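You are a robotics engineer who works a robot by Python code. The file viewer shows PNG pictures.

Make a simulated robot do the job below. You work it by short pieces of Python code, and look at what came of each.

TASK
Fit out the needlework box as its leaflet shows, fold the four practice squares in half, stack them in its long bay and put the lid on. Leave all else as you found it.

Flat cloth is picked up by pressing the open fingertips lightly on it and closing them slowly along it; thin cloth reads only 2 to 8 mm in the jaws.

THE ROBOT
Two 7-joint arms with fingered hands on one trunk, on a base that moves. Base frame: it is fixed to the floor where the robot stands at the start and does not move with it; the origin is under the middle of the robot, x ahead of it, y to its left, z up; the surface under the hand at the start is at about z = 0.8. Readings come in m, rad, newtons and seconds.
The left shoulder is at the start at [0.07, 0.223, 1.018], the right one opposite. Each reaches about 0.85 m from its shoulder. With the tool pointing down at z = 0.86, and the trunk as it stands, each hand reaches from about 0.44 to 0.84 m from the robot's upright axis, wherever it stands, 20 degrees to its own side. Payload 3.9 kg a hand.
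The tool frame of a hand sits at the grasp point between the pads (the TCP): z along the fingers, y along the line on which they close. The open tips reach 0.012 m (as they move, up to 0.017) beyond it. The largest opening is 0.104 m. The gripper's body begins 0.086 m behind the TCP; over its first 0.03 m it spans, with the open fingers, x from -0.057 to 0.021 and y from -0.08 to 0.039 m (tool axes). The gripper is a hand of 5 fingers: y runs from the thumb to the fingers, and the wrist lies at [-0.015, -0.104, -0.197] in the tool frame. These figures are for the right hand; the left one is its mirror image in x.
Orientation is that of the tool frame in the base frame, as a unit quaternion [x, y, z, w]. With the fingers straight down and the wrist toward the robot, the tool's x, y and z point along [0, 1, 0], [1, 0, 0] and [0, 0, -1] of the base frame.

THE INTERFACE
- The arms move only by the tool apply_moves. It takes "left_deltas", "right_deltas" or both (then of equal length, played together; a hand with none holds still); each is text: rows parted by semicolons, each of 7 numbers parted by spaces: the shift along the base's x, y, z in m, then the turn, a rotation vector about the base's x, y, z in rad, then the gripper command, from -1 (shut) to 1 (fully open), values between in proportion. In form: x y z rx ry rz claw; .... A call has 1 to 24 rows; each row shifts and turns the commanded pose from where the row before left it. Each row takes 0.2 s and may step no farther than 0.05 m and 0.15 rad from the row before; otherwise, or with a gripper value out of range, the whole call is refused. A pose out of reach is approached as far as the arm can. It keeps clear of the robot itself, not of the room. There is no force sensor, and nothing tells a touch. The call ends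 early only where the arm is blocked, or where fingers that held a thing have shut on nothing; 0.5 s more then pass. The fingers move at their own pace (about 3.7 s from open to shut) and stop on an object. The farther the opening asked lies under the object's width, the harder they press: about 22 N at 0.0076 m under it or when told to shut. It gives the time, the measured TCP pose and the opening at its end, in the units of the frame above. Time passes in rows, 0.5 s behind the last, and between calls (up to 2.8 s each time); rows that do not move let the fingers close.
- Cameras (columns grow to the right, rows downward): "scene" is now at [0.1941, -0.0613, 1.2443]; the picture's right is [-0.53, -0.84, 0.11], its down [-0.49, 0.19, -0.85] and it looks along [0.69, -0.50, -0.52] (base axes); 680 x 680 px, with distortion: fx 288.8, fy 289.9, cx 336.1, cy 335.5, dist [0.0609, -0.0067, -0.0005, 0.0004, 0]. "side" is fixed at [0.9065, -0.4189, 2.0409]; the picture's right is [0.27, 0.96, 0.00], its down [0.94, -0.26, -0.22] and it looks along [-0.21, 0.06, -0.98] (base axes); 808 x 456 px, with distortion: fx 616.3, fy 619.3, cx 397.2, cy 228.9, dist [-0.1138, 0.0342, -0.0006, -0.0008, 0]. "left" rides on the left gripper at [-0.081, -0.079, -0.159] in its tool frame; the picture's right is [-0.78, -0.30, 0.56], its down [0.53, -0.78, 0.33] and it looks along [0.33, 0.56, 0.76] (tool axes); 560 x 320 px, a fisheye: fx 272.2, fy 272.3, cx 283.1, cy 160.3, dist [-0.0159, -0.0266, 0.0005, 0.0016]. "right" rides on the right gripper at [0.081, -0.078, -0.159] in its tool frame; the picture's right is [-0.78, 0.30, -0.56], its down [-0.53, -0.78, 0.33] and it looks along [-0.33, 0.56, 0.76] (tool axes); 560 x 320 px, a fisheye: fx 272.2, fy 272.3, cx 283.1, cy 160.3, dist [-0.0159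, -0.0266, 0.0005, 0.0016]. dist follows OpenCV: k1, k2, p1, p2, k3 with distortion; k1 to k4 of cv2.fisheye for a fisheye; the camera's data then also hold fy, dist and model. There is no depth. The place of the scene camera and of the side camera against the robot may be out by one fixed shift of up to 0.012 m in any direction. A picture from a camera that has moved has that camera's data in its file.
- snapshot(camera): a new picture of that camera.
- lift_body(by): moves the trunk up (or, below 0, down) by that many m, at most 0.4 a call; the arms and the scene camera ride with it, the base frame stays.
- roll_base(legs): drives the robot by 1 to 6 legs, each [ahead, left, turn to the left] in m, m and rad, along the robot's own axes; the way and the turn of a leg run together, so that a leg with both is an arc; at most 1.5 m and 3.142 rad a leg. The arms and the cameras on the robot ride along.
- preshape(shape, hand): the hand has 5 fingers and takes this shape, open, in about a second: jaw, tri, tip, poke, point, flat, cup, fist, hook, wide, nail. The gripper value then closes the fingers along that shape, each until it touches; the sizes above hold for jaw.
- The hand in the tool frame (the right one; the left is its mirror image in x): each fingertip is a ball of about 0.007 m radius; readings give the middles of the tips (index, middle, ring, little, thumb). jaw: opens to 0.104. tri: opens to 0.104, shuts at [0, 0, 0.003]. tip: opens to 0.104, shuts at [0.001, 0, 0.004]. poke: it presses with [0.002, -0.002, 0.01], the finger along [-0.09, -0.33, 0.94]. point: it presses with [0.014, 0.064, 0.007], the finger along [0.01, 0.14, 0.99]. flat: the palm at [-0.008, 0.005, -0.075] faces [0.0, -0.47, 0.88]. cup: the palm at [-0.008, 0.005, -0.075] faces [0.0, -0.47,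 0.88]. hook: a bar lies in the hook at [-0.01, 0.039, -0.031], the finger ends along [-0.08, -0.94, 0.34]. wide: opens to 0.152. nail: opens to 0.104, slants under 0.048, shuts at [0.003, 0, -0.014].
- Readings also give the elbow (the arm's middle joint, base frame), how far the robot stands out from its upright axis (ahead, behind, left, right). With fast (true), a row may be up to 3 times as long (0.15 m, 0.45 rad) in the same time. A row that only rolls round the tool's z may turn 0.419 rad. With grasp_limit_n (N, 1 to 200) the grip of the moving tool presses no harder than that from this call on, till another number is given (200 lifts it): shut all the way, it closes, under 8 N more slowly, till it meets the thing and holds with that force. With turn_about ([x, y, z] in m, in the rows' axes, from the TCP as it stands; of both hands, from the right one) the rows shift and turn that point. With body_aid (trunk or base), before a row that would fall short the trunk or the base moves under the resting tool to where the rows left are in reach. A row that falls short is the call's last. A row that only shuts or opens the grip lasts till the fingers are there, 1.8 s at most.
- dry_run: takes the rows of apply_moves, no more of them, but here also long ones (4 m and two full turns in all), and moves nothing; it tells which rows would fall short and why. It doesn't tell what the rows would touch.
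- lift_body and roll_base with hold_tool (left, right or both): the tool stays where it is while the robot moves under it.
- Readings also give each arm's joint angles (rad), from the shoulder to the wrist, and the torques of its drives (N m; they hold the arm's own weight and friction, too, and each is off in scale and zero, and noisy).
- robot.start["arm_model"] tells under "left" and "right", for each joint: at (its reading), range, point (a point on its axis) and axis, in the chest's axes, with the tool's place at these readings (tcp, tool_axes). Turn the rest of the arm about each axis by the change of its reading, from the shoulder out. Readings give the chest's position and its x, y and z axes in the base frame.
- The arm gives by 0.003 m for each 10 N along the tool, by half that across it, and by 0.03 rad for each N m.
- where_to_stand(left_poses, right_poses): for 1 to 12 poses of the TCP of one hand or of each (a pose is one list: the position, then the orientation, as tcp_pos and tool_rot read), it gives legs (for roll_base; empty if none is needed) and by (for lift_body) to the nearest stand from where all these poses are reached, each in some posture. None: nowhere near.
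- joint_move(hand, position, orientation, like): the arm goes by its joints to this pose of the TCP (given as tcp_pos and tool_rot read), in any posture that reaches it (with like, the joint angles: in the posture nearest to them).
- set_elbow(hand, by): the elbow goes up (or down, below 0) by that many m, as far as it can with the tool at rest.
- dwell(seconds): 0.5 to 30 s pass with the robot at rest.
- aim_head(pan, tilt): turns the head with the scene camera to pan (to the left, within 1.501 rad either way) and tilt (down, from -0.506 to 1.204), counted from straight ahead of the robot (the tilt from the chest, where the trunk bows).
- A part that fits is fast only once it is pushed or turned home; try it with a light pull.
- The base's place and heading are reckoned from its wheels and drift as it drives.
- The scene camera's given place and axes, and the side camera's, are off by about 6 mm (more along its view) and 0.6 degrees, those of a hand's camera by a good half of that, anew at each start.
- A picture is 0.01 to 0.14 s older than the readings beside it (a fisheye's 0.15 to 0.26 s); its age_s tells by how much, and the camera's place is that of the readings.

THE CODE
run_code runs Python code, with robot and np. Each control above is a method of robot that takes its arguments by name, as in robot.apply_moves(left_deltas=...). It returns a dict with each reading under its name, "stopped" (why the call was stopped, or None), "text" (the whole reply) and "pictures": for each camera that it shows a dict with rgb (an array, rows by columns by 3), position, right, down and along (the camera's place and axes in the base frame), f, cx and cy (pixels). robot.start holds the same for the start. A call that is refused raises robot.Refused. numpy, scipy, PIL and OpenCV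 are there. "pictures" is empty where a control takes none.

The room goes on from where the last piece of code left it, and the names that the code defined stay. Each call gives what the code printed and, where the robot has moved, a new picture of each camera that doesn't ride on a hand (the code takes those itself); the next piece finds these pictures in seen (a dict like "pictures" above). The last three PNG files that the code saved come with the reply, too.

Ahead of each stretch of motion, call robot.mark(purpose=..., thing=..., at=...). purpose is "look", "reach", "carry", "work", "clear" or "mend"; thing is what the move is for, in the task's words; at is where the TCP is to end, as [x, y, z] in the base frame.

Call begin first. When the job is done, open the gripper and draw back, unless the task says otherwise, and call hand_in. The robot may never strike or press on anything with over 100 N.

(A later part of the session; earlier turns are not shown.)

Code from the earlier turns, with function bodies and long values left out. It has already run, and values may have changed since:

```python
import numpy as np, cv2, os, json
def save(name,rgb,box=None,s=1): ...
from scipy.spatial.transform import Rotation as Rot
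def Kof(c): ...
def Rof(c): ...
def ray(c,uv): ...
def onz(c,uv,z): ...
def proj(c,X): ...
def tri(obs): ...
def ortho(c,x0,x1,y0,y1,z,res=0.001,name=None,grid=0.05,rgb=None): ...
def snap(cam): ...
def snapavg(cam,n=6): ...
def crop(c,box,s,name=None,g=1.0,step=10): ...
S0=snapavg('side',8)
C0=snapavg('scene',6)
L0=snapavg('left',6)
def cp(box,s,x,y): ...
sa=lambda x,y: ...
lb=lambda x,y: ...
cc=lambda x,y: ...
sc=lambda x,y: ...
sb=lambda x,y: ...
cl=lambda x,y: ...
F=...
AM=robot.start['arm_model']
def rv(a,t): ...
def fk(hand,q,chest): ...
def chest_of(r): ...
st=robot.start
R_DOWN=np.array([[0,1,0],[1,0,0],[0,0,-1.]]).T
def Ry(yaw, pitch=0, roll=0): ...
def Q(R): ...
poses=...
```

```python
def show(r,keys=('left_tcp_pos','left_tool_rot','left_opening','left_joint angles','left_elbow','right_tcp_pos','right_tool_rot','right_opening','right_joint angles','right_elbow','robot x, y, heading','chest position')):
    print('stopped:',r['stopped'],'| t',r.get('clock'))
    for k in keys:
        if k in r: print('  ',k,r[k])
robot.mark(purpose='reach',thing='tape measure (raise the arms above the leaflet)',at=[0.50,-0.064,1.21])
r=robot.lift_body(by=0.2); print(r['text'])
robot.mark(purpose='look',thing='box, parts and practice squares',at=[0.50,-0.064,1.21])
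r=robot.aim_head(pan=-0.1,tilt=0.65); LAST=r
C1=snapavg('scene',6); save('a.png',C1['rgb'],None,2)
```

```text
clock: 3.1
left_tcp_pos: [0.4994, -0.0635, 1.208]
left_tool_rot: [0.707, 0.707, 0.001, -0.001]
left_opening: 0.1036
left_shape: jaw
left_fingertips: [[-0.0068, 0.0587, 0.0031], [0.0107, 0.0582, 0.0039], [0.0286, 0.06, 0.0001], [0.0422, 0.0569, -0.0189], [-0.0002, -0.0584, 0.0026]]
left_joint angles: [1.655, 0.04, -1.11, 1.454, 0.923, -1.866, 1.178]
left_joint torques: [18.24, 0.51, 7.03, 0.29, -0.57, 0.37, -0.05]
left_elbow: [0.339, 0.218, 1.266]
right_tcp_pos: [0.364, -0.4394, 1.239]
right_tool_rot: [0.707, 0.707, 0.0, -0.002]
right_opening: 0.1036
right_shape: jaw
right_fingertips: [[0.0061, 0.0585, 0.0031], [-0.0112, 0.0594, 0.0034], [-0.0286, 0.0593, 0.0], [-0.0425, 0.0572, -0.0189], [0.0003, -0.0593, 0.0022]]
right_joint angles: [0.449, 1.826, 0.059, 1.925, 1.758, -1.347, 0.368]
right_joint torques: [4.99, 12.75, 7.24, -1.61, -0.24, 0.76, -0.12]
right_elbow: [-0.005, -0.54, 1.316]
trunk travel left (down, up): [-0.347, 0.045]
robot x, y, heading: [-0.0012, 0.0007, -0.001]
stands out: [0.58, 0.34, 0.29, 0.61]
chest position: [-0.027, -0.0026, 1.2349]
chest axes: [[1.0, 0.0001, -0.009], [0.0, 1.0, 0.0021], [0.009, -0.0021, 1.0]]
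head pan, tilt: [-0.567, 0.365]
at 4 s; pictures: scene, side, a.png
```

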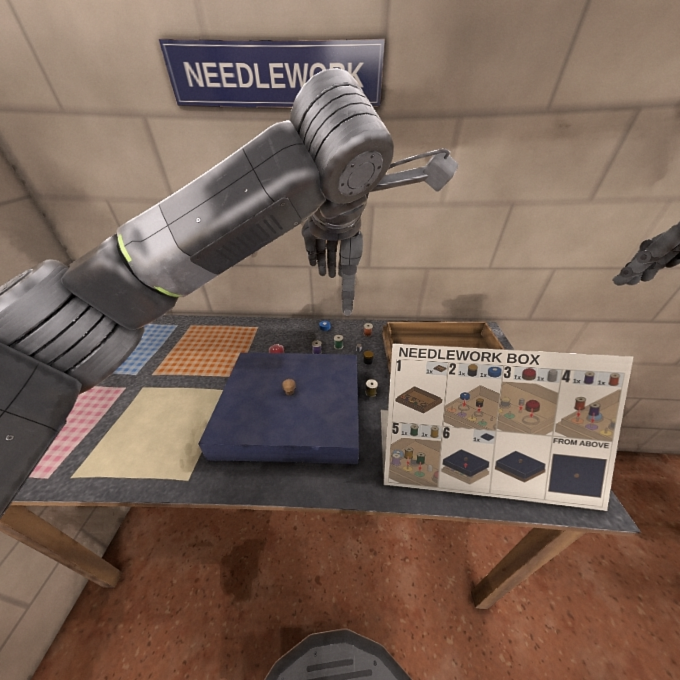

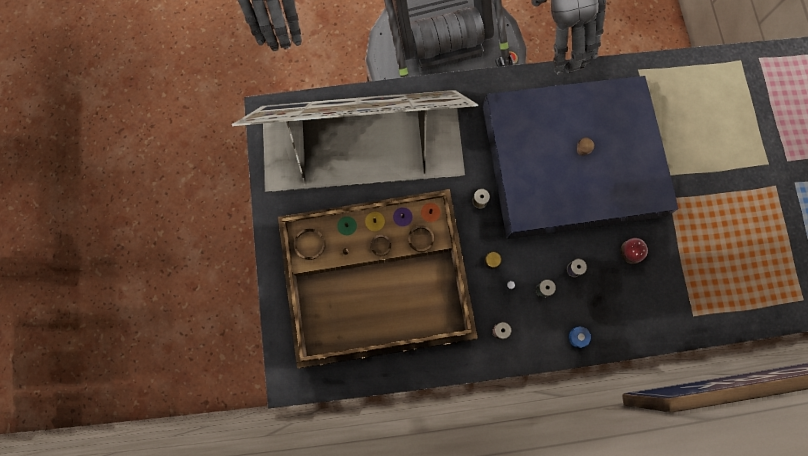

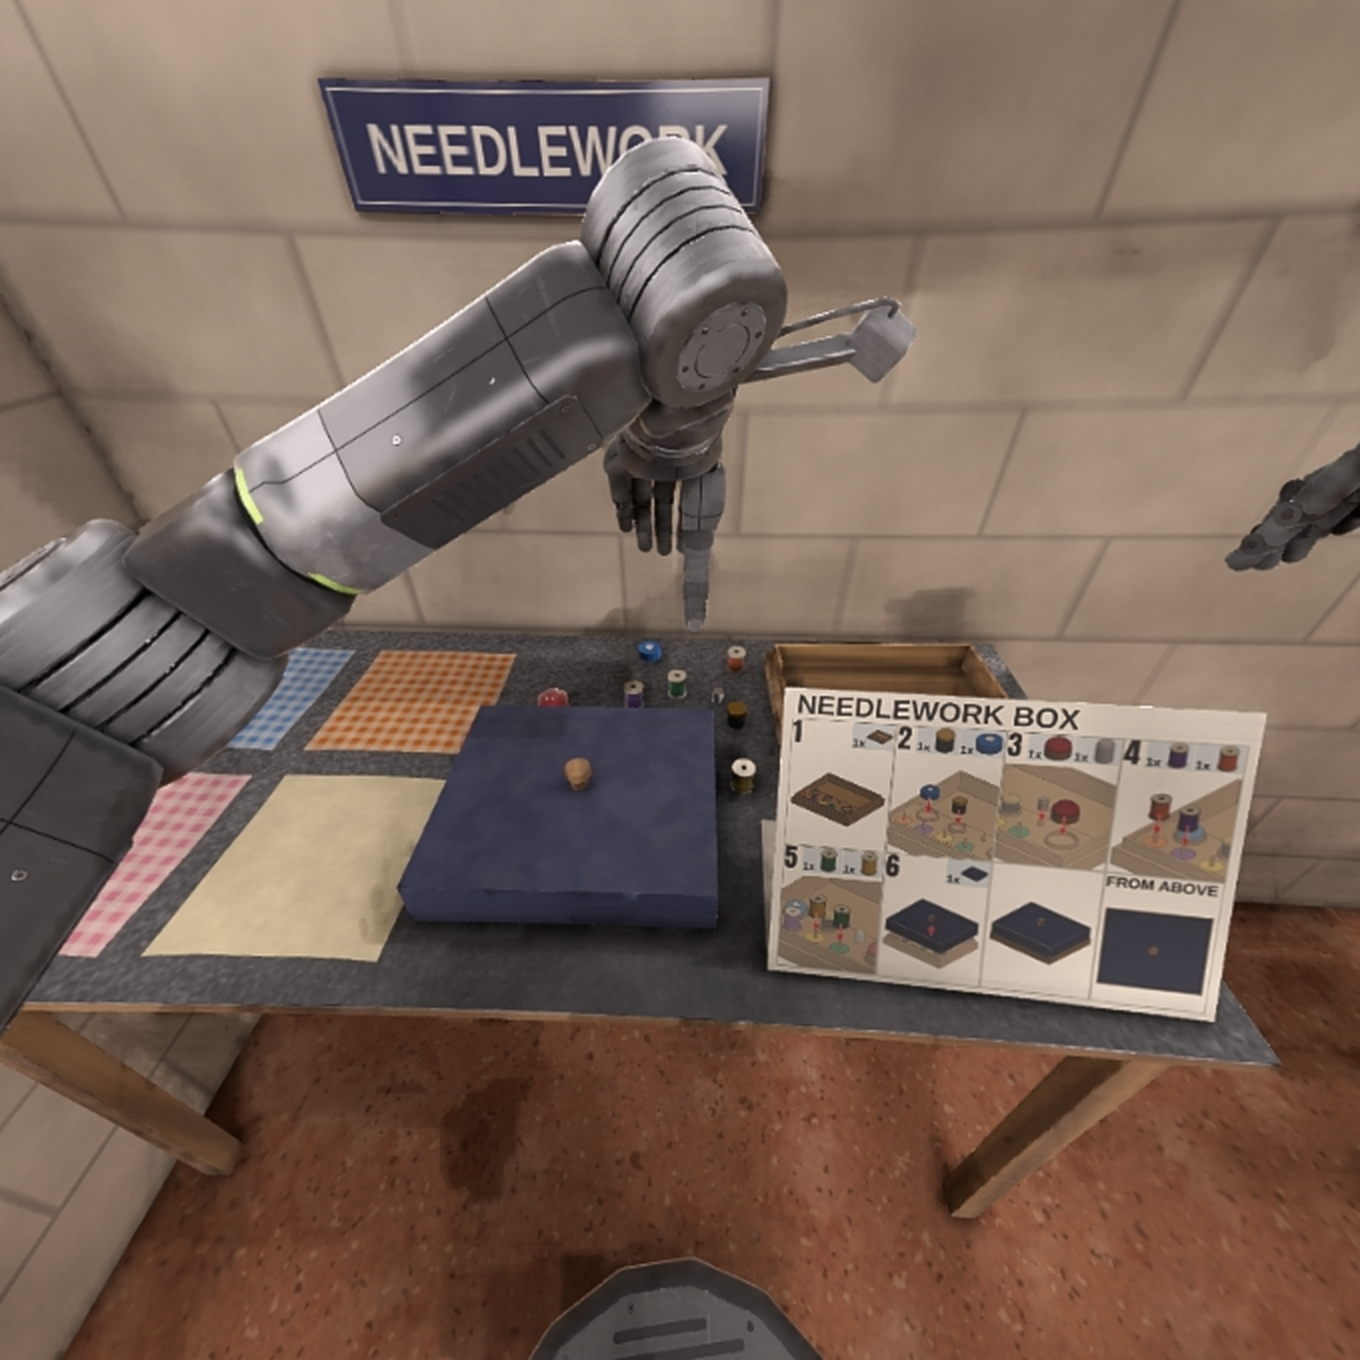

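```python
L1=snapavg('left',6); R1=snapavg('right',6); S1=snapavg('side',8)
print({k:v for k,v in C1.items() if k!='rgb'})
h=lambda x,y:(x/2-.5,y/2-.5)
for n,p in dict(legL=(232,1172),legL2=(243,1143),legR=(955,1217),legR2=(978,1217),wall1=(205,1108),wall2=(65,1358),wall3=(255,1025),wallR=(1350,908),wallR2=(1240,905)).items(): print(n,onz(C1,h(*p),0.0))
for n,p in dict(base=(665,1260),base2=(535,1358),base3=(820,1358)).items(): print(n,onz(C1,h(*p),0.15),onz(C1,h(*p),0.25))
for n,p in dict(tabR=(1278,1064),tabM=(640,1018),tabL=(30,1001),legLtop=(30,1010),legRtop=(1120,1062)).items(): print(n,onz(C1,h(*p),0.818))
ortho(C1,0.25,1.2,-0.75,1.0,0.818,0.00125,'o.png')
save('l.png',L1['rgb'],None,2); save('r.png',R1['rgb'],None,2)
```

```text
{'position': array([ 0.0955, -0.0131,  1.4486]), 'right': array([-0.0994, -0.9951, -0.0012]), 'down': array([-0.6085,  0.0617, -0.7911]), 'along': array([ 0.7873, -0.0779, -0.6116]), 'f': 288.8, 'cx': 336.1, 'cy': 335.5, 'fy': 289.9, 'dist': array([ 0.0609, -0.0067, -0.0005,  0.0004,  0.    ]), 'model': 'radial', 'age_s': 0.051}
legL [0.516  0.7827 0.    ]
legL2 [0.5582 0.7843 0.    ]
legR [ 0.3136 -0.5439  0.    ]
legR2 [ 0.3106 -0.5849  0.    ]
wall1 [0.6267 0.8869 0.    ]
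wall2 [0.3184 0.9216 0.    ]
wall3 [0.7726 0.8626 0.    ]
wallR [ 0.8032 -1.8246  0.    ]
wallR2 [ 0.8287 -1.5647  0.    ]
base [ 0.2849 -0.0173  0.15  ] [ 0.2703 -0.017   0.25  ]
base2 [0.2121 0.1738 0.15  ] [0.2031 0.1594 0.25  ]
base3 [ 0.1724 -0.2275  0.15  ] [ 0.1664 -0.211   0.25  ]
tabR [ 0.2685 -0.5863  0.818 ]
tabM [ 0.3517 -0.0046  0.818 ]
tabL [0.4428 0.5936 0.818 ]
legLtop [0.4337 0.5872 0.818 ]
legRtop [ 0.2786 -0.447   0.818 ]
at 4 s; pictures: o.png, l.png, r.png
```

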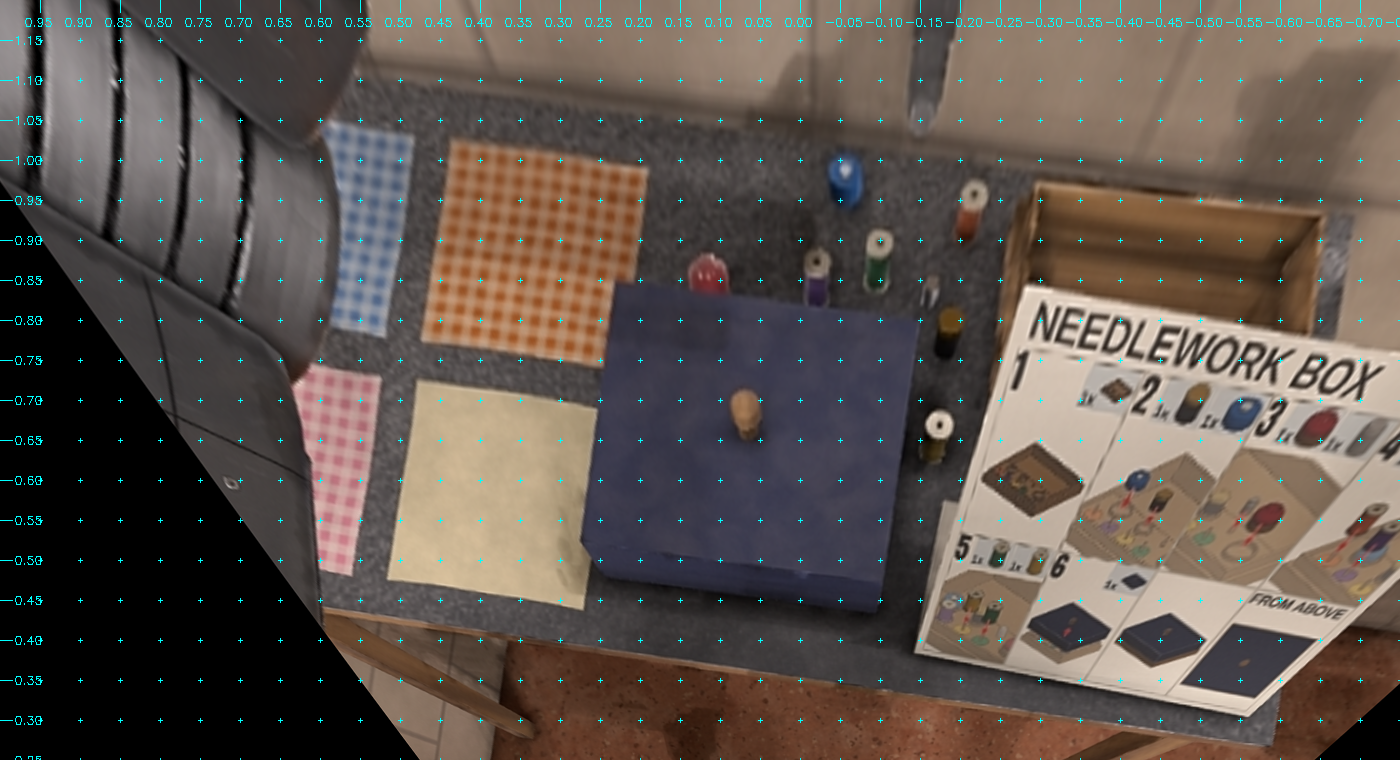

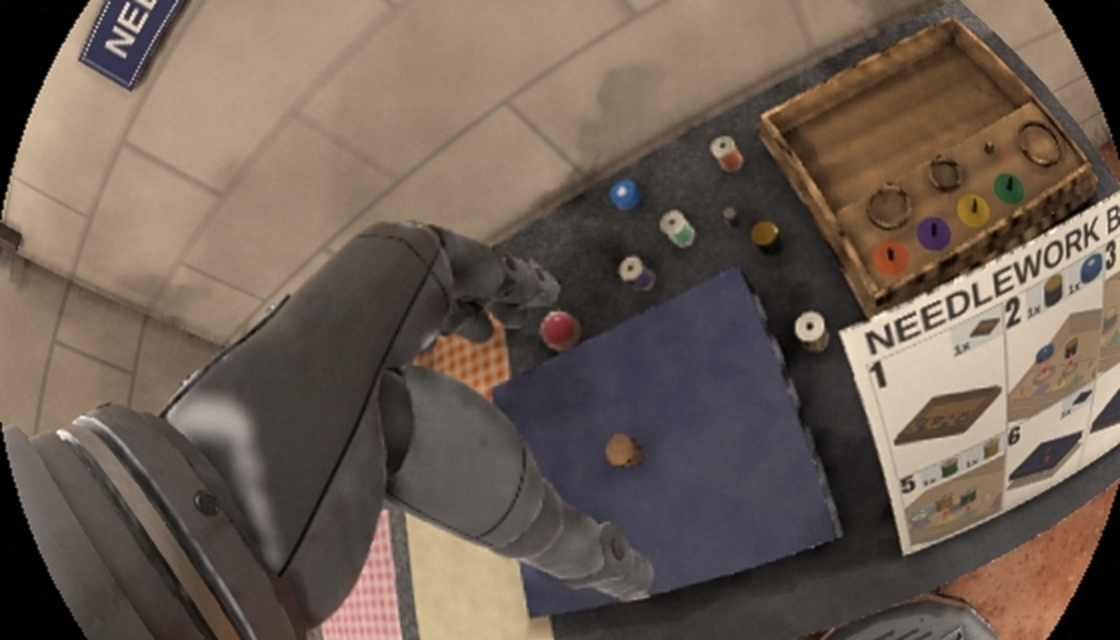

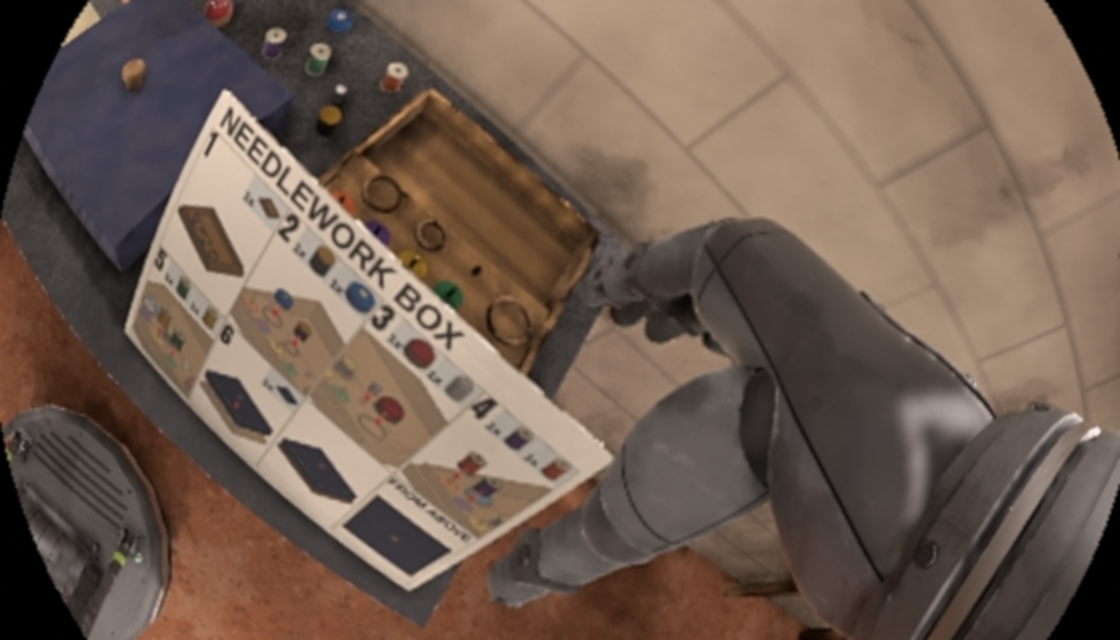

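```python
crop(L1,(370,0,560,170),7,'a.png',0.7)
crop(L1,(260,55,430,190),8,'b.png',0.7)
crop(R1,(90,0,310,190),6,'c.png',0.65)
```

```text
at 4 s; pictures: a.png, b.png, c.png
```

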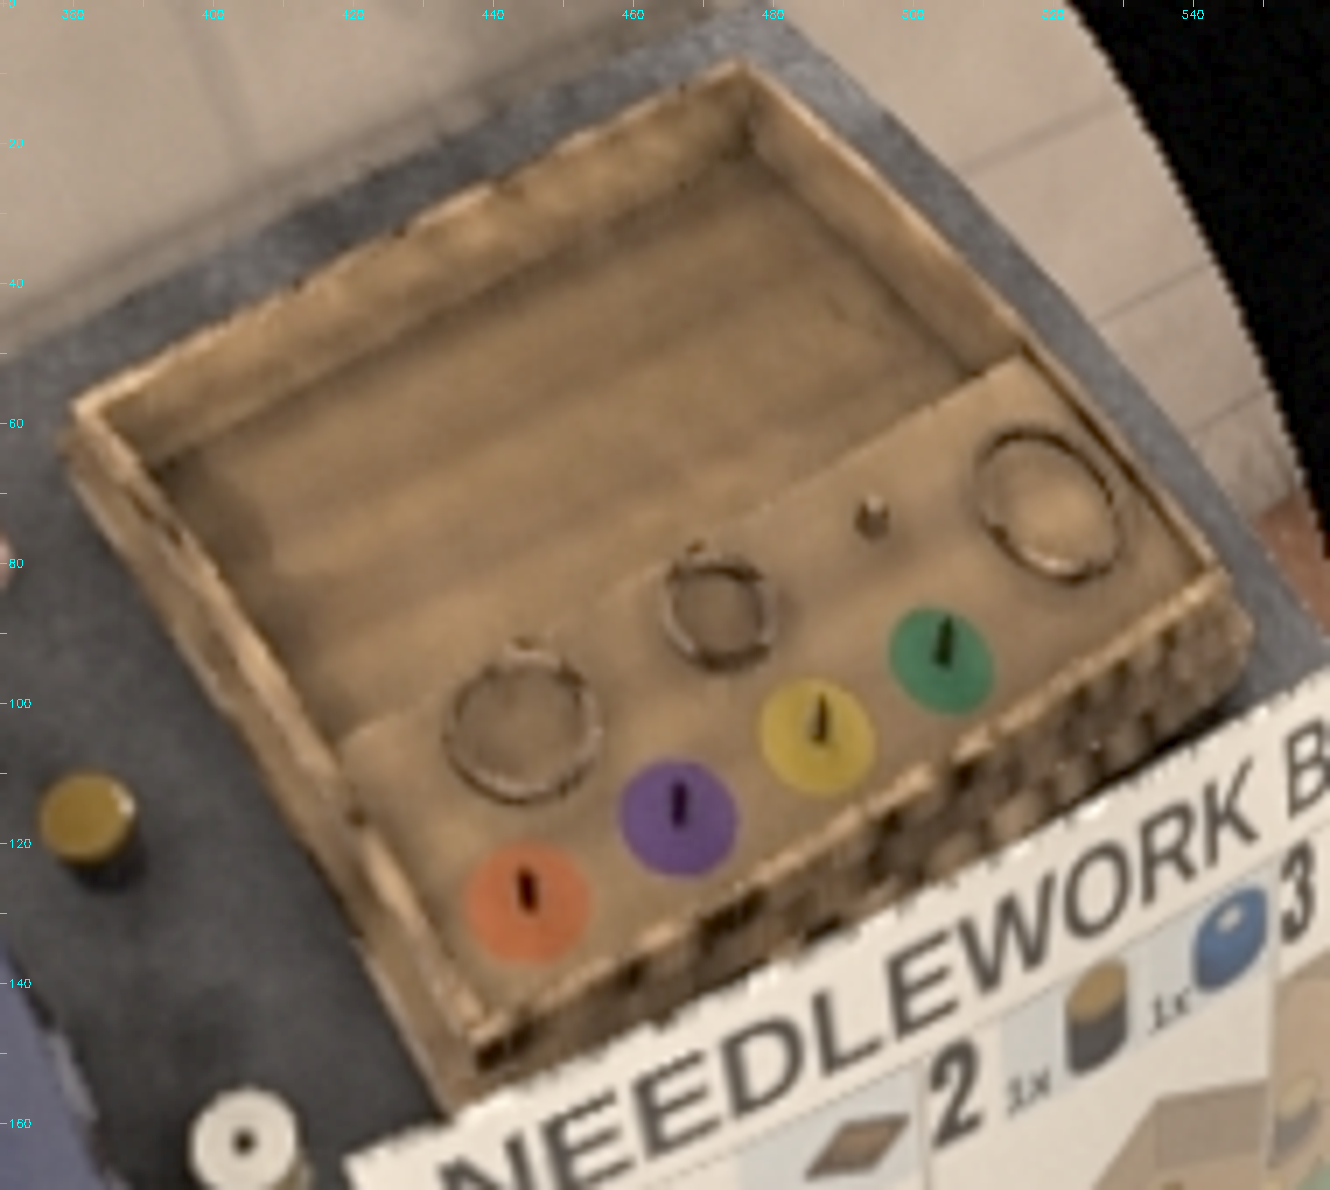

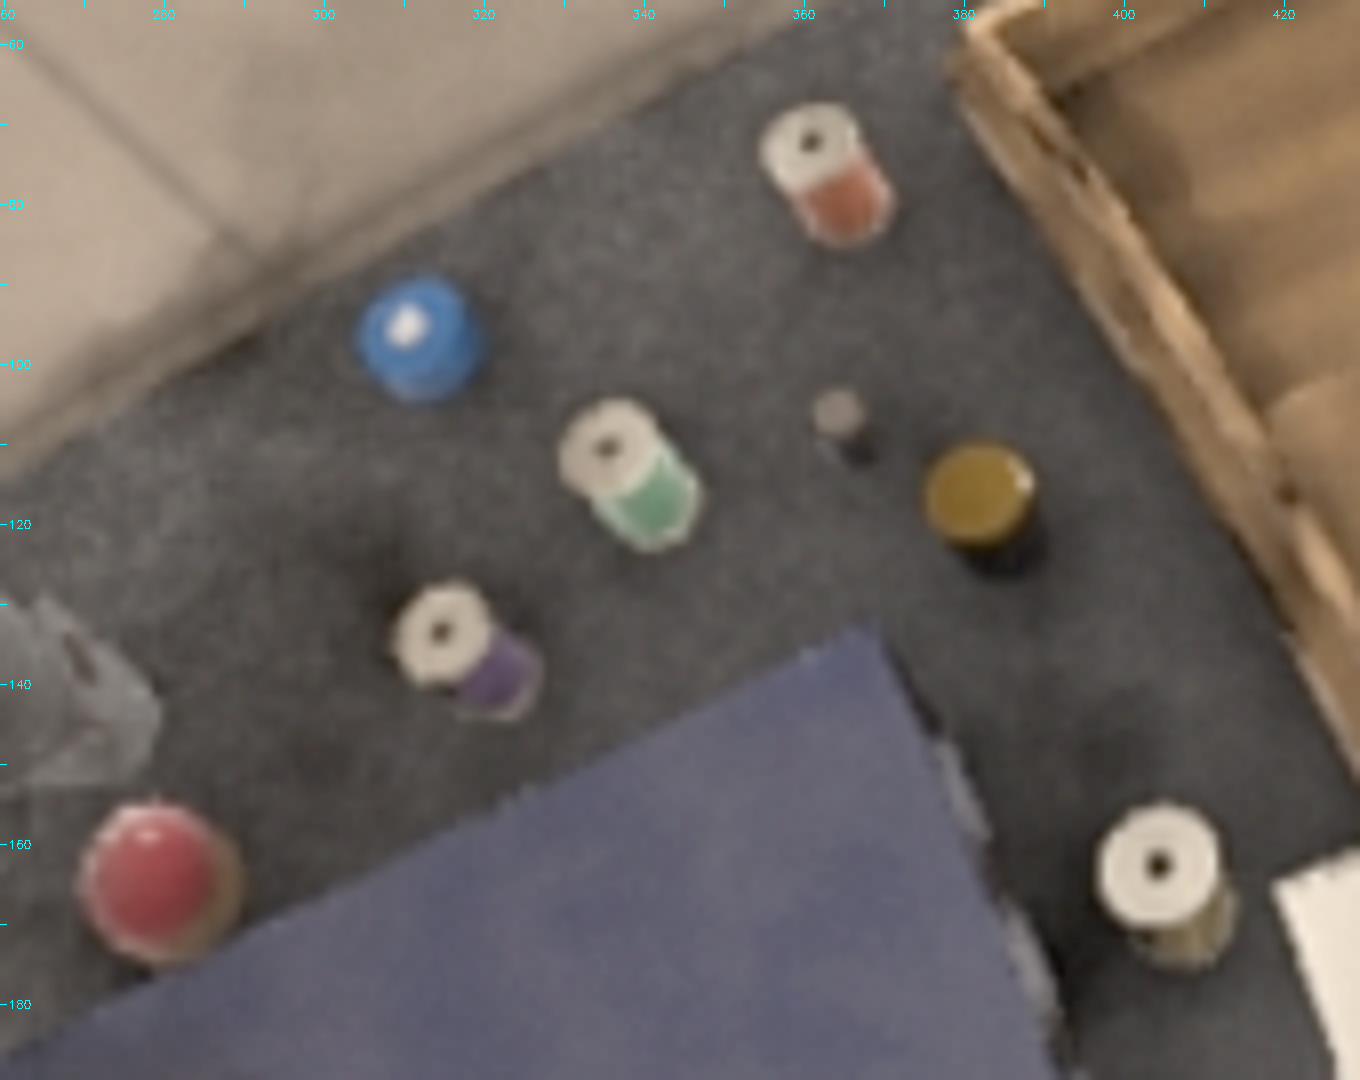

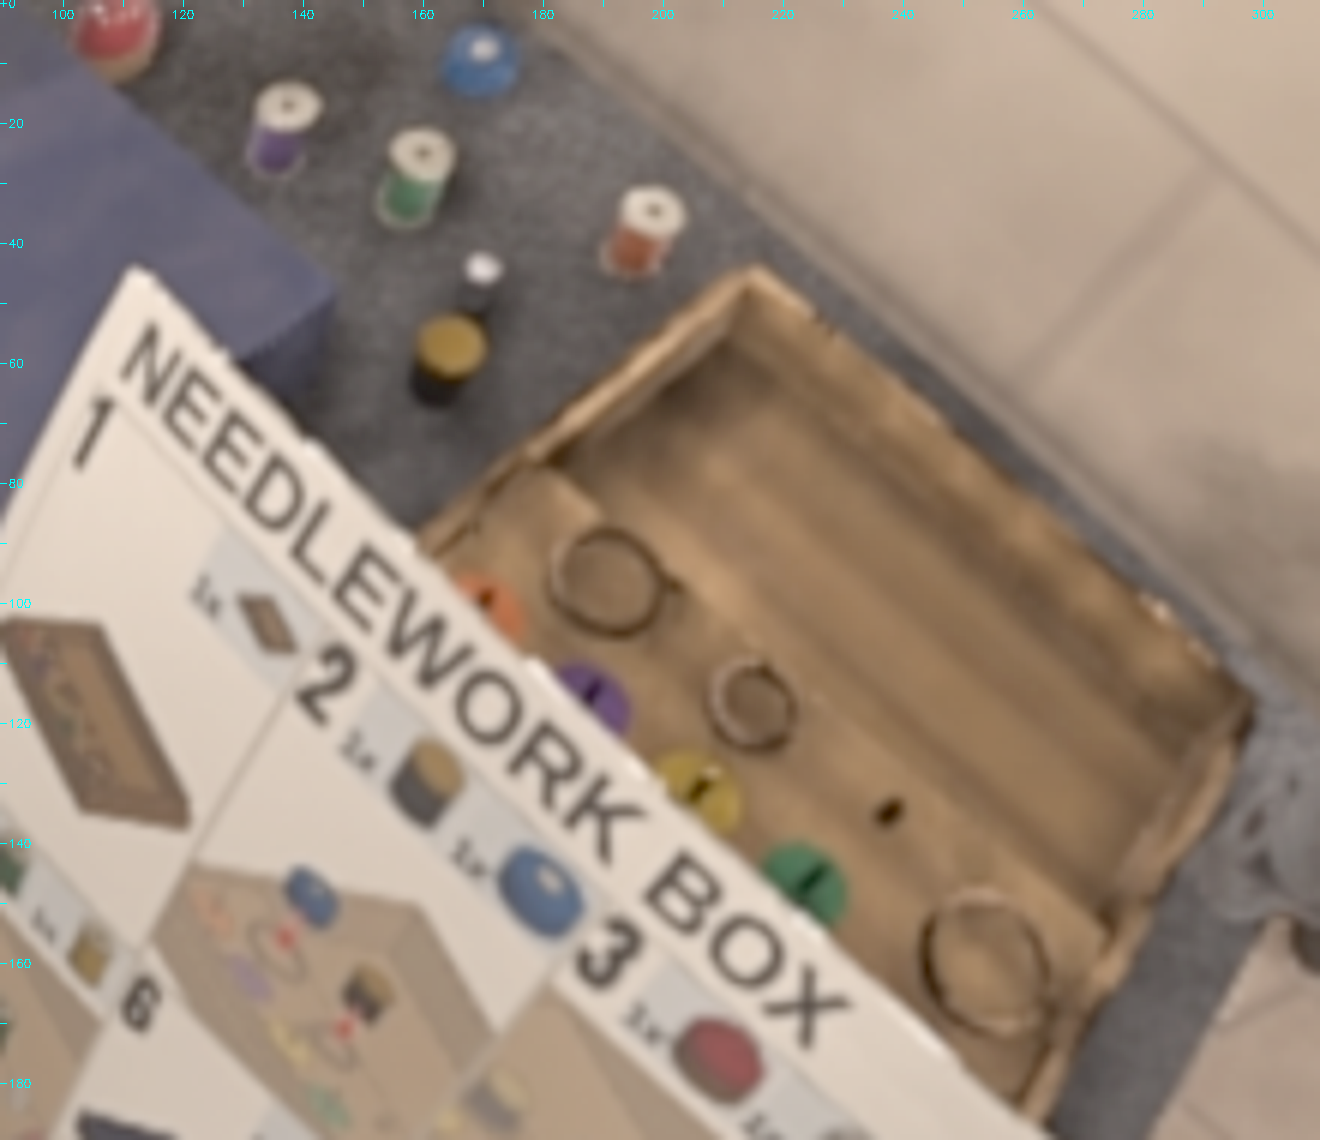

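```python
from scipy.optimize import least_squares
PICS={}; OBS=[]
def addpic(n,c,cam,stand): PICS[n]=dict(c=c,cam=cam,stand=stand)
for n,c,cam in [('S0',S0,'side'),('C0',C0,'scene'),('C1',C1,'scene'),('L0',L0,'left'),('L1',L1,'left'),('R1',R1,'right')]: addpic(n,c,cam,0)
nm={id(S0):'S0',id(C0):'C0',id(L0):'L0'}
for k,o in F.items():
    if k=='knob': continue
    for c,uv in o: OBS.append((nm[id(c)],k,np.array(uv,float),0.4 if k in('yel','org','grn','pur') else 0.7))
def add(pic,f,d,s=0.4):
    for k,p in d.items(): OBS.append((pic,k,np.array(f(*p),float),s))
l1a=lambda x,y:cp((370,0),7,x,y); l1b=lambda x,y:cp((260,55),8,x,y); r1=lambda x,y:cp((90,0),6,x,y)
add('L1',l1b,dict(org=(812,141),grn=(608,447),pur=(442,632),yel=(1159,865),tape=(406,326),thim=(839,413),case=(978,493)),0.3)
add('L1',l1b,dict(lidFR=(868,620),leafTL=(1274,883)),0.7)
add('L1',l1a,dict(dO=(528,903),dP=(679,818),dY=(817,736),dG=(941,660),rT=(522,726),rC=(719,613),rP=(1050,503)),0.35)
add('L1',l1a,dict(bFL=(72,407),bFR=(741,58),bNR=(1229,574),bNL=(478,1042),bayFL=(150,472),bayFR=(752,140),deckR=(1017,352),deckL=(338,745),pO=(526,875),pP=(680,787),pY=(823,700),pG=(947,622),post=(874,506)),0.8)
add('R1',r1,dict(org=(654,210),grn=(423,153),pur=(288,105),tape=(484,48),thim=(483,268),case=(452,346),rT=(607,581),rC=(753,706),rP=(984,962)),0.4)
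add('R1',r1,dict(lidFR=(335,290),leafTL=(134,263),bFL=(755,264),bFR=(1256,702),post=(894,806),pG=(818,869),pY=(713,773),deckL=(552,467),deckR=(1108,935)),0.9)
add('R1',h,dict(leafTR=(614,457),leafBR=(409,589),leafBL=(124,331)),0.9)
add('S0',sb,dict(dO=(828,187),dP=(689,209),dY=(550,232),dG=(410,254),rT=(782,319),rC=(580,352),rP=(222,345)),0.3)
add('S0',sb,dict(pO=(830,178),pP=(689,199),pY=(549,222),pG=(408,245),post=(403,378),bFL=(1031,785),bFR=(180,927),bNR=(82,216),bNL=(911,84),deckL=(932,368),deckR=(138,487)),0.8)
add('C1',h,dict(yel=(743,767),org=(737,652),grn=(677,677),pur=(633,688),tape=(650,648),case=(737,708),leafTL=(786,688),leafTR=(1266,713),leafBL=(768,969),leafBR=(1215,1020),lidFR=(714,710),leafbaseL=(762,821),bFL=(774,645),bFR=(976,646)),0.6)
CAMS=['side','scene','left','right']
def corr(c,e,st=None):
    d=dict(c); R=Rof(c); p=np.array(c['position'])+R.T@e[:3]; R=Rot.from_rotvec(e[3:]).as_matrix().T@R
    if st is not None:
        Z=Rot.from_euler('z',st[2]).as_matrix(); o=np.array([0.2,0,0]); p=Z@(p-o)+o+np.array([st[0],st[1],0]); R=R@Z.T
    d['position']=p; d['right'],d['down'],d['along']=R; return d
E={k:np.zeros(6) for k in CAMS}; ST={0:np.zeros(3)}; PT={}
def getc(n,E_=None,ST_=None):
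    E_=E_ or E; ST_=ST_ or ST; p=PICS[n]
    return corr(p['c'],E_[p['cam']],None if p['cam']=='side' else ST_[p['stand']])
EXTRA=[]
def BA(verbose=True):
    global E,ST,PT
    names=sorted({o[1] for o in OBS}); names=[n for n in names if len({o[0] for o in OBS if o[1]==n})>=2]
    for p in PICS.values(): ST.setdefault(p['stand'],np.zeros(3))
    sts=[s for s in sorted(ST) if s!=0]
    for n in names:
        if n not in PT: PT[n]=tri([(getc(o[0]),o[2]) for o in OBS if o[1]==n])[0]
    x0=np.concatenate([E[k] for k in CAMS]+[ST[s] for s in sts]+[PT[n] for n in names])
    ix={n:i for i,n in enumerate(names)}
    G={}
    for o in OBS:
        if o[1] in ix: G.setdefault(o[0],[]).append(o)
    G={k:(np.array([ix[o[1]] for o in v]),np.array([o[2] for o in v]),np.array([o[3] for o in v]),[o[1] for o in v]) for k,v in G.items()}
    def un(x):
        E_={k:x[6*i:6*i+6] for i,k in enumerate(CAMS)}; ST_={0:np.zeros(3)}; ST_.update({s:x[24+3*i:27+3*i] for i,s in enumerate(sts)})
        return E_,ST_,x[24+3*len(sts):].reshape(-1,3)
    def f(x):
        E_,ST_,X=un(x); r=[]
        for k,(i,uv,s,_) in G.items(): r.append(((proj(getc(k,E_,ST_),X[i])-uv)/s[:,None]).ravel())
        for k in CAMS: r.append(E_[k]/(np.array([.008]*3+[.007]*3) if k in('side','scene') else np.array([.002]*3+[.004]*3)))
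        for s in sts: r.append(ST_[s]/np.array([.02,.02,.03]))
        D={n:X[i] for n,i in ix.items()}
        for grp in (['yel','org','grn','pur'],['dO','dP','dY','dG','deckL','deckR'],['pO','pP','pY','pG'],['bFL','bFR','bNL','bNR'],['rT','rC','rP']):
            z=np.array([D[g][2] for g in grp if g in D]); r.append((z-z.mean())/0.0004)
        for a in 'OPYG': r.append((D['p'+a][:2]-D['d'+a][:2])/0.0002)
        for fn in EXTRA: r.append(fn(D,E_))
        return np.concatenate(r)
    s=least_squares(f,x0,loss='soft_l1',x_scale=0.001,f_scale=1.5)
    E_,ST_,X=un(s.x); E.update(E_); ST.update(ST_); PT.update({n:X[i] for n,i in ix.items()})
    if verbose:
        for k in CAMS: print(k,E[k][:3]*1000,np.degrees(E[k][3:]))
        print(ST)
        for k,(i,uv,sg,nn) in G.items():
            e=np.linalg.norm(proj(getc(k),X[i])-uv,axis=1); print(k,'rms %.2f'%np.sqrt((e**2).mean()),[(n,round(v,1)) for n,v,g in zip(nn,e,sg) if v>2.5*g])
BA()
for k,v in PT.items(): print(k,v)
```

```text
side [ 0.7472  2.1837 -1.7316] [ 0.0238  0.0568 -0.0802]
scene [ 0.5342 14.6099  5.982 ] [-0.2125 -0.2511  0.1369]
left [-0.8767 -0.6847 -1.2454] [-0.0153  0.1243 -0.0702]
right [-0.0564  0.7569  0.8094] [ 0.0636 -0.022   0.059 ]
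{0: array([0., 0., 0.])}
S0 rms 0.41 []
L0 rms 0.26 []
C0 rms 0.33 []
L1 rms 0.44 []
R1 rms 0.53 []
C1 rms 0.64 [('bFR', np.float64(1.8))]
bFL [ 0.8843 -0.263   0.8568]
bFR [ 0.8473 -0.5912  0.8568]
bNL [ 0.6067 -0.2318  0.8569]
bNR [ 0.5704 -0.562   0.8568]
case [ 0.758  -0.1764  0.8301]
dG [ 0.6178 -0.4405  0.8488]
dO [ 0.6362 -0.2728  0.8488]
dP [ 0.6299 -0.3288  0.8488]
dY [ 0.6241 -0.3847  0.8488]
deckL [ 0.717  -0.2548  0.8488]
deckR [ 0.6812 -0.567   0.8489]
grn [ 0.8417 -0.0906  0.8373]
leafBL [ 0.3775 -0.1385  0.8049]
leafBR [ 0.2991 -0.5541  0.804 ]
leafTL [ 0.5273 -0.1672  1.0634]
leafTR [ 0.4473 -0.5835  1.0627]
leafbaseL [ 0.5667 -0.1748  0.802 ]
lidFR [ 0.7214 -0.1306  0.8644]
org [ 0.8975 -0.2012  0.8374]
pG [ 0.6178 -0.4405  0.8677]
pO [ 0.6362 -0.2728  0.8677]
pP [ 0.6299 -0.3288  0.8677]
pY [ 0.6241 -0.3848  0.8677]
post [ 0.6673 -0.4559  0.8598]
pur [ 0.8197 -0.0164  0.8374]
rC [ 0.6745 -0.386   0.8515]
rP [ 0.6337 -0.5213  0.8514]
rT [ 0.6833 -0.306   0.8516]
tape [ 0.9527 -0.0509  0.8189]
thim [ 0.8156 -0.1559  0.8206]
yel [ 0.6294 -0.1608  0.8373]
at 4 s; pictures: none, as the robot has not moved
```

```python
def chest_at(x,y,hd,z=1.2349,cx=-0.026):
    Z=Rot.from_euler('z',hd,degrees=True).as_matrix()
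    return np.array([x,y,0])+Z@np.array([cx,-0.003,z]), Z@Rot.from_euler('y',0.009).as_matrix()
def ik(hand,p,R,chest,q0,elb=None,we=0.0):
    lo,hi=np.array(AM[hand]['range']).T
    q0=np.clip(q0,lo+0.021,hi-0.021)
    def f(q):
        t,T,pts,_=fk(hand,q,chest)
        r=[(t-p)*10,Rot.from_matrix(T@R.T).as_rotvec()*2,(q-q0)*0.003]
        if elb is not None: r.append([(pts[3][2]-elb)*we])
        return np.concatenate(r)
    s=least_squares(f,q0,bounds=(lo+0.02,hi-0.02))
    t,T,pts,_=fk(hand,s.x,chest)
    return s.x,np.linalg.norm(t-p),pts
a_,b_=np.meshgrid(np.linspace(0,1,60),np.linspace(0,1,30))
LEAF=(PT['leafBL'][None]*((1-a_)*(1-b_)).reshape(-1,1)+PT['leafBR'][None]*(a_*(1-b_)).reshape(-1,1)+PT['leafTL'][None]*((1-a_)*b_).reshape(-1,1)+PT['leafTR'][None]*(a_*b_).reshape(-1,1))
def segd(a,b,Pn):
    d=b-a; t=np.clip((Pn-a)@d/(d@d+1e-12),0,1); return np.linalg.norm(Pn-a-t[:,None]*d,axis=1).min()
def clear(hand,p,R,pts):
    sx=-1 if hand=='left' else 1
    cam=p+R@np.array([0.085*sx,-0.086,-0.168]); kn=p+R@np.array([-0.018*sx,-0.01,-0.08])
    return dict(up=segd(pts[1],pts[3],LEAF)-0.065,fore=segd(pts[3],pts[5],LEAF)-0.05,hand=segd(pts[5],kn,LEAF)-0.045,cam=segd(cam,cam,LEAF)-0.022)
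qL=np.array(LAST['left_joint angles'])
tests=[('tape',[0.953,-0.051,0.82],-20),('pin',[0.818,0.10,0.83],-30),('case',[0.758,-0.176,0.83],-60),('yel',[0.629,-0.161,0.835],-105),('org',[0.8975,-0.201,0.835],-60),('rT',[0.683,-0.306,0.868],-100),('rP',[0.634,-0.521,0.875],-105),('pO',[0.636,-0.273,0.885],-112),('pG',[0.618,-0.44,0.885],-112),('post',[0.667,-0.456,0.872],-100),('lid',[0.60,0.05,0.9],-20),('lid2',[0.727,-0.412,0.94],-20)]
for stand in [(0.15,-0.23,-35),(0.17,-0.2,-30),(0.17,-0.2,-45)]:
    print(stand); ch=chest_at(*stand)
    for n,p,yaw in tests:
        p=np.array(p); R=Ry(yaw); out=[]
        for ez in (1.15,1.25):
            q,e,pts=ik('left',p,R,ch,qL,ez,0.5); cl_=clear('left',p,R,pts)
            out.append('e%.3f d%.2f elb%s j%s cl %s'%(e,np.linalg.norm(pts[5]-pts[1]),np.round(pts[3],2),np.round(q,1),{k:round(float(v),2) for k,v in cl_.items() if v<0.06}))
        print(' ',n,*out,sep='\n      ')
```

```text
(0.15, -0.23, -35)
 
      tape
      e0.000 d0.61 elb[0.59 0.04 1.15] j[ 1.2  0.9 -1.7  0.6  2.  -0.5 -0.2] cl {}
      e0.000 d0.61 elb[0.6  0.02 1.18] j[ 1.4  0.9 -2.5  0.6  2.8 -0.3 -0.6] cl {}
 
      pin
      e0.000 d0.54 elb[0.46 0.21 1.15] j[-0.4  1.3  0.   1.2  1.8 -0.6 -0.5] cl {}
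      e0.000 d0.54 elb[0.5  0.19 1.22] j[ 1.8  1.5 -2.5  1.2  2.6 -0.3 -0.9] cl {}
 
      case
      e0.000 d0.48 elb[0.54 0.14 1.15] j[ 0.8  1.2 -1.3  1.6  1.4 -0.5 -0.2] cl {}
      e0.000 d0.48 elb[0.58 0.09 1.24] j[ 1.8  1.1 -2.5  1.6  2.  -0.1 -0.4] cl {}
 
      yel
      e0.000 d0.43 elb[0.51 0.17 1.15] j[ 0.5  1.3 -1.   1.8  1.9 -0.8 -1.1] cl {}
      e0.000 d0.43 elb[0.56 0.13 1.24] j[ 1.8  1.2 -2.5  1.8  2.5 -0.5 -1.5] cl {}
 
      org
      e0.000 d0.61 elb[0.6  0.01 1.15] j[ 1.2  0.8 -1.7  0.7  2.2 -0.7 -0.9] cl {}
      e0.000 d0.61 elb[ 0.61 -0.01  1.18] j[ 1.4  0.8 -2.2  0.7  2.8 -0.6 -1.1] cl {}
 
      rT
      e0.000 d0.48 elb[0.59 0.05 1.15] j[ 1.1  1.  -1.5  1.5  1.8 -0.8 -0.8] cl {}
      e0.000 d0.48 elb[0.61 0.01 1.25] j[ 1.7  0.9 -2.3  1.5  2.5 -0.5 -1.2] cl {}
 
      rP
      e0.000 d0.56 elb[ 0.59 -0.14  1.15] j[ 1.3  0.4 -1.6  1.1  1.8 -0.8 -0.7] cl {'up': 0.04, 'fore': 0.06}
      e0.000 d0.56 elb[ 0.59 -0.19  1.25] j[ 1.7  0.2 -2.4  1.1  2.8 -0.5 -1.2] cl {}
 
      pO
      e0.000 d0.45 elb[0.57 0.09 1.15] j[ 1.   1.1 -1.3  1.7  1.8 -0.9 -1. ] cl {'cam': 0.04}
      e0.000 d0.45 elb[0.6  0.05 1.25] j[ 1.7  1.  -2.3  1.7  2.3 -0.6 -1.2] cl {'cam': 0.04}
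 
      pG
      e0.000 d0.50 elb[ 0.61 -0.06  1.15] j[ 1.3  0.6 -1.6  1.4  1.8 -0.8 -0.7] cl {'cam': 0.05}
      e0.000 d0.50 elb[ 0.61 -0.1   1.25] j[ 1.7  0.5 -2.2  1.4  2.5 -0.5 -1.1] cl {'cam': 0.05}
 
      post
      e0.000 d0.53 elb[ 0.61 -0.08  1.15] j[ 1.3  0.6 -1.6  1.3  1.8 -0.8 -0.6] cl {}
      e0.000 d0.53 elb[ 0.61 -0.13  1.25] j[ 1.7  0.4 -2.4  1.3  2.7 -0.4 -1.1] cl {}
 
      lid
      e0.000 d0.30 elb[0.26 0.26 1.15] j[ 1.9  2.4 -2.2  2.3  0.9 -0.8  0.4] cl {}
      e0.000 d0.30 elb[0.31 0.27 1.25] j[ 1.4  2.2 -2.   2.3  0.7 -0.5  0.8] cl {}
 
      lid2
      e0.000 d0.47 elb[ 0.61 -0.06  1.15] j[ 1.3  0.6 -1.4  1.6  0.7 -1.3  1.3] cl {}
      e0.000 d0.47 elb[ 0.62 -0.08  1.25] j[ 1.7  0.6 -2.   1.6  0.9 -1.1  1.5] cl {}
(0.17, -0.2, -30)
 
      tape
      e0.000 d0.61 elb[0.6  0.07 1.15] j[ 1.2  0.8 -1.8  0.7  1.8 -0.5  0. ] cl {}
      e0.000 d0.61 elb[0.61 0.04 1.19] j[ 1.5  0.7 -2.5  0.7  2.7 -0.3 -0.4] cl {}
 
      pin
      e0.000 d0.52 elb[0.47 0.25 1.15] j[ 0.1  1.3 -0.4  1.3  1.6 -0.5 -0.3] cl {}
      e0.000 d0.52 elb[0.52 0.23 1.23] j[ 1.8  1.4 -2.5  1.3  2.3 -0.2 -0.6] cl {}
 
      case
      e0.000 d0.48 elb[0.56 0.15 1.15] j[ 1.1  1.1 -1.5  1.6  1.3 -0.5 -0. ] cl {}
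      e0.000 d0.48 elb[0.6  0.09 1.25] j[ 1.7  0.9 -2.5  1.6  1.6 -0.1  0.2] cl {}
 
      yel
      e0.000 d0.43 elb[0.54 0.18 1.15] j[ 0.9  1.2 -1.4  1.8  1.8 -0.8 -1. ] cl {}
      e0.000 d0.43 elb[0.59 0.13 1.25] j[ 1.8  1.  -2.5  1.8  2.5 -0.4 -1.5] cl {}
 
      org
      e0.000 d0.61 elb[0.61 0.02 1.15] j[ 1.3  0.7 -1.7  0.7  2.2 -0.7 -0.8] cl {}
      e0.000 d0.61 elb[0.62 0.   1.18] j[ 1.5  0.6 -2.3  0.7  2.8 -0.5 -1.1] cl {}
 
      rT
      e0.000 d0.49 elb[0.6  0.06 1.15] j[ 1.2  0.8 -1.6  1.5  1.8 -0.8 -0.7] cl {}
      e0.000 d0.49 elb[0.62 0.02 1.25] j[ 1.7  0.7 -2.3  1.5  2.5 -0.4 -1.1] cl {}
 
      rP
      e0.000 d0.58 elb[ 0.58 -0.15  1.15] j[ 1.3  0.2 -1.7  0.9  1.9 -0.8 -0.7] cl {'up': 0.04, 'fore': 0.05}
      e0.000 d0.58 elb[ 0.57 -0.18  1.23] j[ 1.6  0.  -2.4  0.9  2.8 -0.6 -1.1] cl {}
 
      pO
      e0.000 d0.46 elb[0.59 0.1  1.15] j[ 1.2  0.9 -1.5  1.7  1.8 -0.9 -0.9] cl {'cam': 0.04}
      e0.000 d0.46 elb[0.61 0.06 1.25] j[ 1.7  0.8 -2.2  1.7  2.3 -0.6 -1.2] cl {'cam': 0.04}
 
      pG
      e0.000 d0.53 elb[ 0.61 -0.06  1.15] j[ 1.3  0.4 -1.6  1.3  1.8 -0.8 -0.7] cl {'cam': 0.05}
      e0.000 d0.53 elb[ 0.61 -0.1   1.25] j[ 1.7  0.3 -2.3  1.3  2.6 -0.5 -1.1] cl {'cam': 0.05}
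 
      post
      e0.000 d0.56 elb[ 0.6  -0.08  1.15] j[ 1.3  0.4 -1.7  1.1  1.8 -0.8 -0.6] cl {}
      e0.000 d0.56 elb[ 0.6  -0.13  1.25] j[ 1.7  0.2 -2.4  1.1  2.8 -0.5 -1.1] cl {}
 
      lid
      e0.000 d0.28 elb[0.29 0.3  1.15] j[ 2.   2.2 -2.3  2.4  0.7 -0.9  0.6] cl {}
      e0.000 d0.28 elb[0.35 0.31 1.25] j[ 1.3  2.  -2.   2.4  0.5 -0.6  1.1] cl {}
 
      lid2
      e0.000 d0.50 elb[ 0.61 -0.06  1.15] j[ 1.3  0.4 -1.5  1.5  0.7 -1.3  1.3] cl {}
      e0.000 d0.50 elb[ 0.61 -0.08  1.25] j[ 1.7  0.4 -2.   1.5  1.  -1.1  1.5] cl {}
(0.17, -0.2, -45)
 
      tape
      e0.000 d0.57 elb[0.61 0.11 1.15] j[ 0.7  1.3 -1.1  1.   1.4 -0.5  0.3] cl {}
      e0.000 d0.57 elb[0.64 0.06 1.22] j[ 1.6  1.2 -2.5  1.   2.1 -0.2  0.1] cl {}
 
      pin
      e0.000 d0.50 elb[0.47 0.24 1.15] j[ 2.1  2.  -2.4  1.5 -1.5  0.5  2.8] cl {}
      e0.000 d0.50 elb[0.54 0.21 1.25] j[ 1.   1.8 -1.9  1.5 -0.2  0.2  1.9] cl {}
 
      case
      e0.000 d0.43 elb[0.57 0.16 1.15] j[ 0.   1.3 -0.5  1.8  1.2 -0.5  0.1] cl {}
      e0.000 d0.43 elb[0.62 0.12 1.23] j[ 1.8  1.4 -2.5  1.8  1.1 -0.2  0.5] cl {}
 
      yel
      e0.000 d0.39 elb[0.55 0.19 1.15] j[-0.5  1.3 -0.   1.9  1.7 -0.7 -1. ] cl {}
      e0.000 d0.39 elb[0.59 0.16 1.22] j[ 1.8  1.5 -2.5  1.9  2.1 -0.5 -1.2] cl {}
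 
      org
      e0.000 d0.56 elb[0.63 0.06 1.15] j[ 1.   1.1 -1.3  1.1  1.9 -0.6 -0.6] cl {}
      e0.000 d0.56 elb[0.66 0.02 1.22] j[ 1.6  1.1 -2.4  1.1  2.8 -0.4 -1.1] cl {}
 
      rT
      e0.000 d0.44 elb[0.63 0.07 1.15] j[ 0.9  1.2 -1.3  1.7  1.7 -0.7 -0.6] cl {}
      e0.000 d0.44 elb[0.65 0.03 1.25] j[ 1.8  1.1 -2.4  1.7  2.2 -0.4 -0.9] cl {}
 
      rP
      e0.000 d0.53 elb[ 0.64 -0.13  1.15] j[ 1.3  0.6 -1.6  1.3  1.7 -0.7 -0.5] cl {}
      e0.000 d0.53 elb[ 0.64 -0.18  1.25] j[ 1.7  0.4 -2.3  1.3  2.5 -0.4 -0.8] cl {}
 
      pO
      e0.000 d0.40 elb[0.61 0.1  1.15] j[ 0.7  1.3 -1.   1.9  1.7 -0.9 -0.8] cl {'cam': 0.04}
      e0.000 d0.40 elb[0.64 0.07 1.25] j[ 1.8  1.2 -2.4  1.9  2.1 -0.5 -1. ] cl {'cam': 0.04}
 
      pG
      e0.000 d0.47 elb[ 0.65 -0.05  1.15] j[ 1.2  0.8 -1.5  1.6  1.6 -0.8 -0.5] cl {'cam': 0.05}
      e0.000 d0.47 elb[ 0.66 -0.1   1.25] j[ 1.7  0.7 -2.2  1.6  2.2 -0.4 -0.8] cl {'cam': 0.05}
 
      post
      e0.000 d0.50 elb[ 0.65 -0.07  1.15] j[ 1.2  0.8 -1.6  1.4  1.6 -0.7 -0.4] cl {}
      e0.000 d0.50 elb[ 0.66 -0.11  1.25] j[ 1.7  0.6 -2.3  1.4  2.3 -0.3 -0.7] cl {}
 
      lid
      e0.000 d0.27 elb[0.29 0.27 1.22] j[ 1.6  2.5 -2.2  2.4  0.7 -0.6  0.7] cl {}
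      e0.000 d0.27 elb[0.31 0.27 1.25] j[ 1.5  2.5 -2.2  2.4  0.6 -0.5  0.8] cl {}
 
      lid2
      e0.000 d0.44 elb[ 0.65 -0.06  1.15] j[ 1.2  0.8 -1.4  1.7  0.7 -1.4  1.4] cl {}
      e0.000 d0.44 elb[ 0.66 -0.08  1.25] j[ 1.7  0.7 -2.   1.7  0.9 -1.2  1.7] cl {}
at 4 s; pictures: none, as the robot has not moved
```

```python
def leg_to(x,y,hd,cur=None):
    cx,cy,ch=cur if cur is not None else LAST['robot x, y, heading']
    d=np.array([[np.cos(ch),np.sin(ch)],[-np.sin(ch),np.cos(ch)]])@np.array([x-cx,y-cy]); th=np.radians(hd)-ch
    if abs(th)>1e-3:
        V=np.array([[np.sin(th),-(1-np.cos(th))],[1-np.cos(th),np.sin(th)]])/th; d=np.linalg.solve(V,d)
    return [round(float(d[0]),4),round(float(d[1]),4),round(float(th),4)]
robot.mark(purpose='reach',thing='tape measure',at=[0.45,-0.57,1.21])
leg=leg_to(0.11,-0.19,-42); print(leg)
LAST=robot.roll_base(legs=[leg]); show(LAST); print(LAST['stands out'])
c=snapavg('side',3); crop(c,(250,0,560,140),4,'a.png',0.7)
```

```text
[0.1761, -0.1412, -0.732]
stopped: None | t 7.2
   left_tcp_pos [0.4371, -0.572, 1.2084]
   left_tool_rot [0.914, 0.405, 0.002, -0.001]
   left_opening 0.1036
   left_joint angles [1.656, 0.038, -1.11, 1.452, 0.925, -1.866, 1.178]
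   left_elbow [0.508, -0.255, 1.266]
   right_tcp_pos [0.0844, -0.7592, 1.2392]
   right_tool_rot [0.915, 0.404, 0.001, -0.002]
   right_opening 0.1036
   right_joint angles [0.447, 1.826, 0.061, 1.923, 1.759, -1.346, 0.367]
   right_elbow [-0.256, -0.585, 1.317]
   robot x, y, heading [0.1131, -0.1847, -0.735]
   chest position [0.0887, -0.1728, 1.235]
[0.58, 0.34, 0.28, 0.61]
at 7 s; pictures: scene, side, a.png
```

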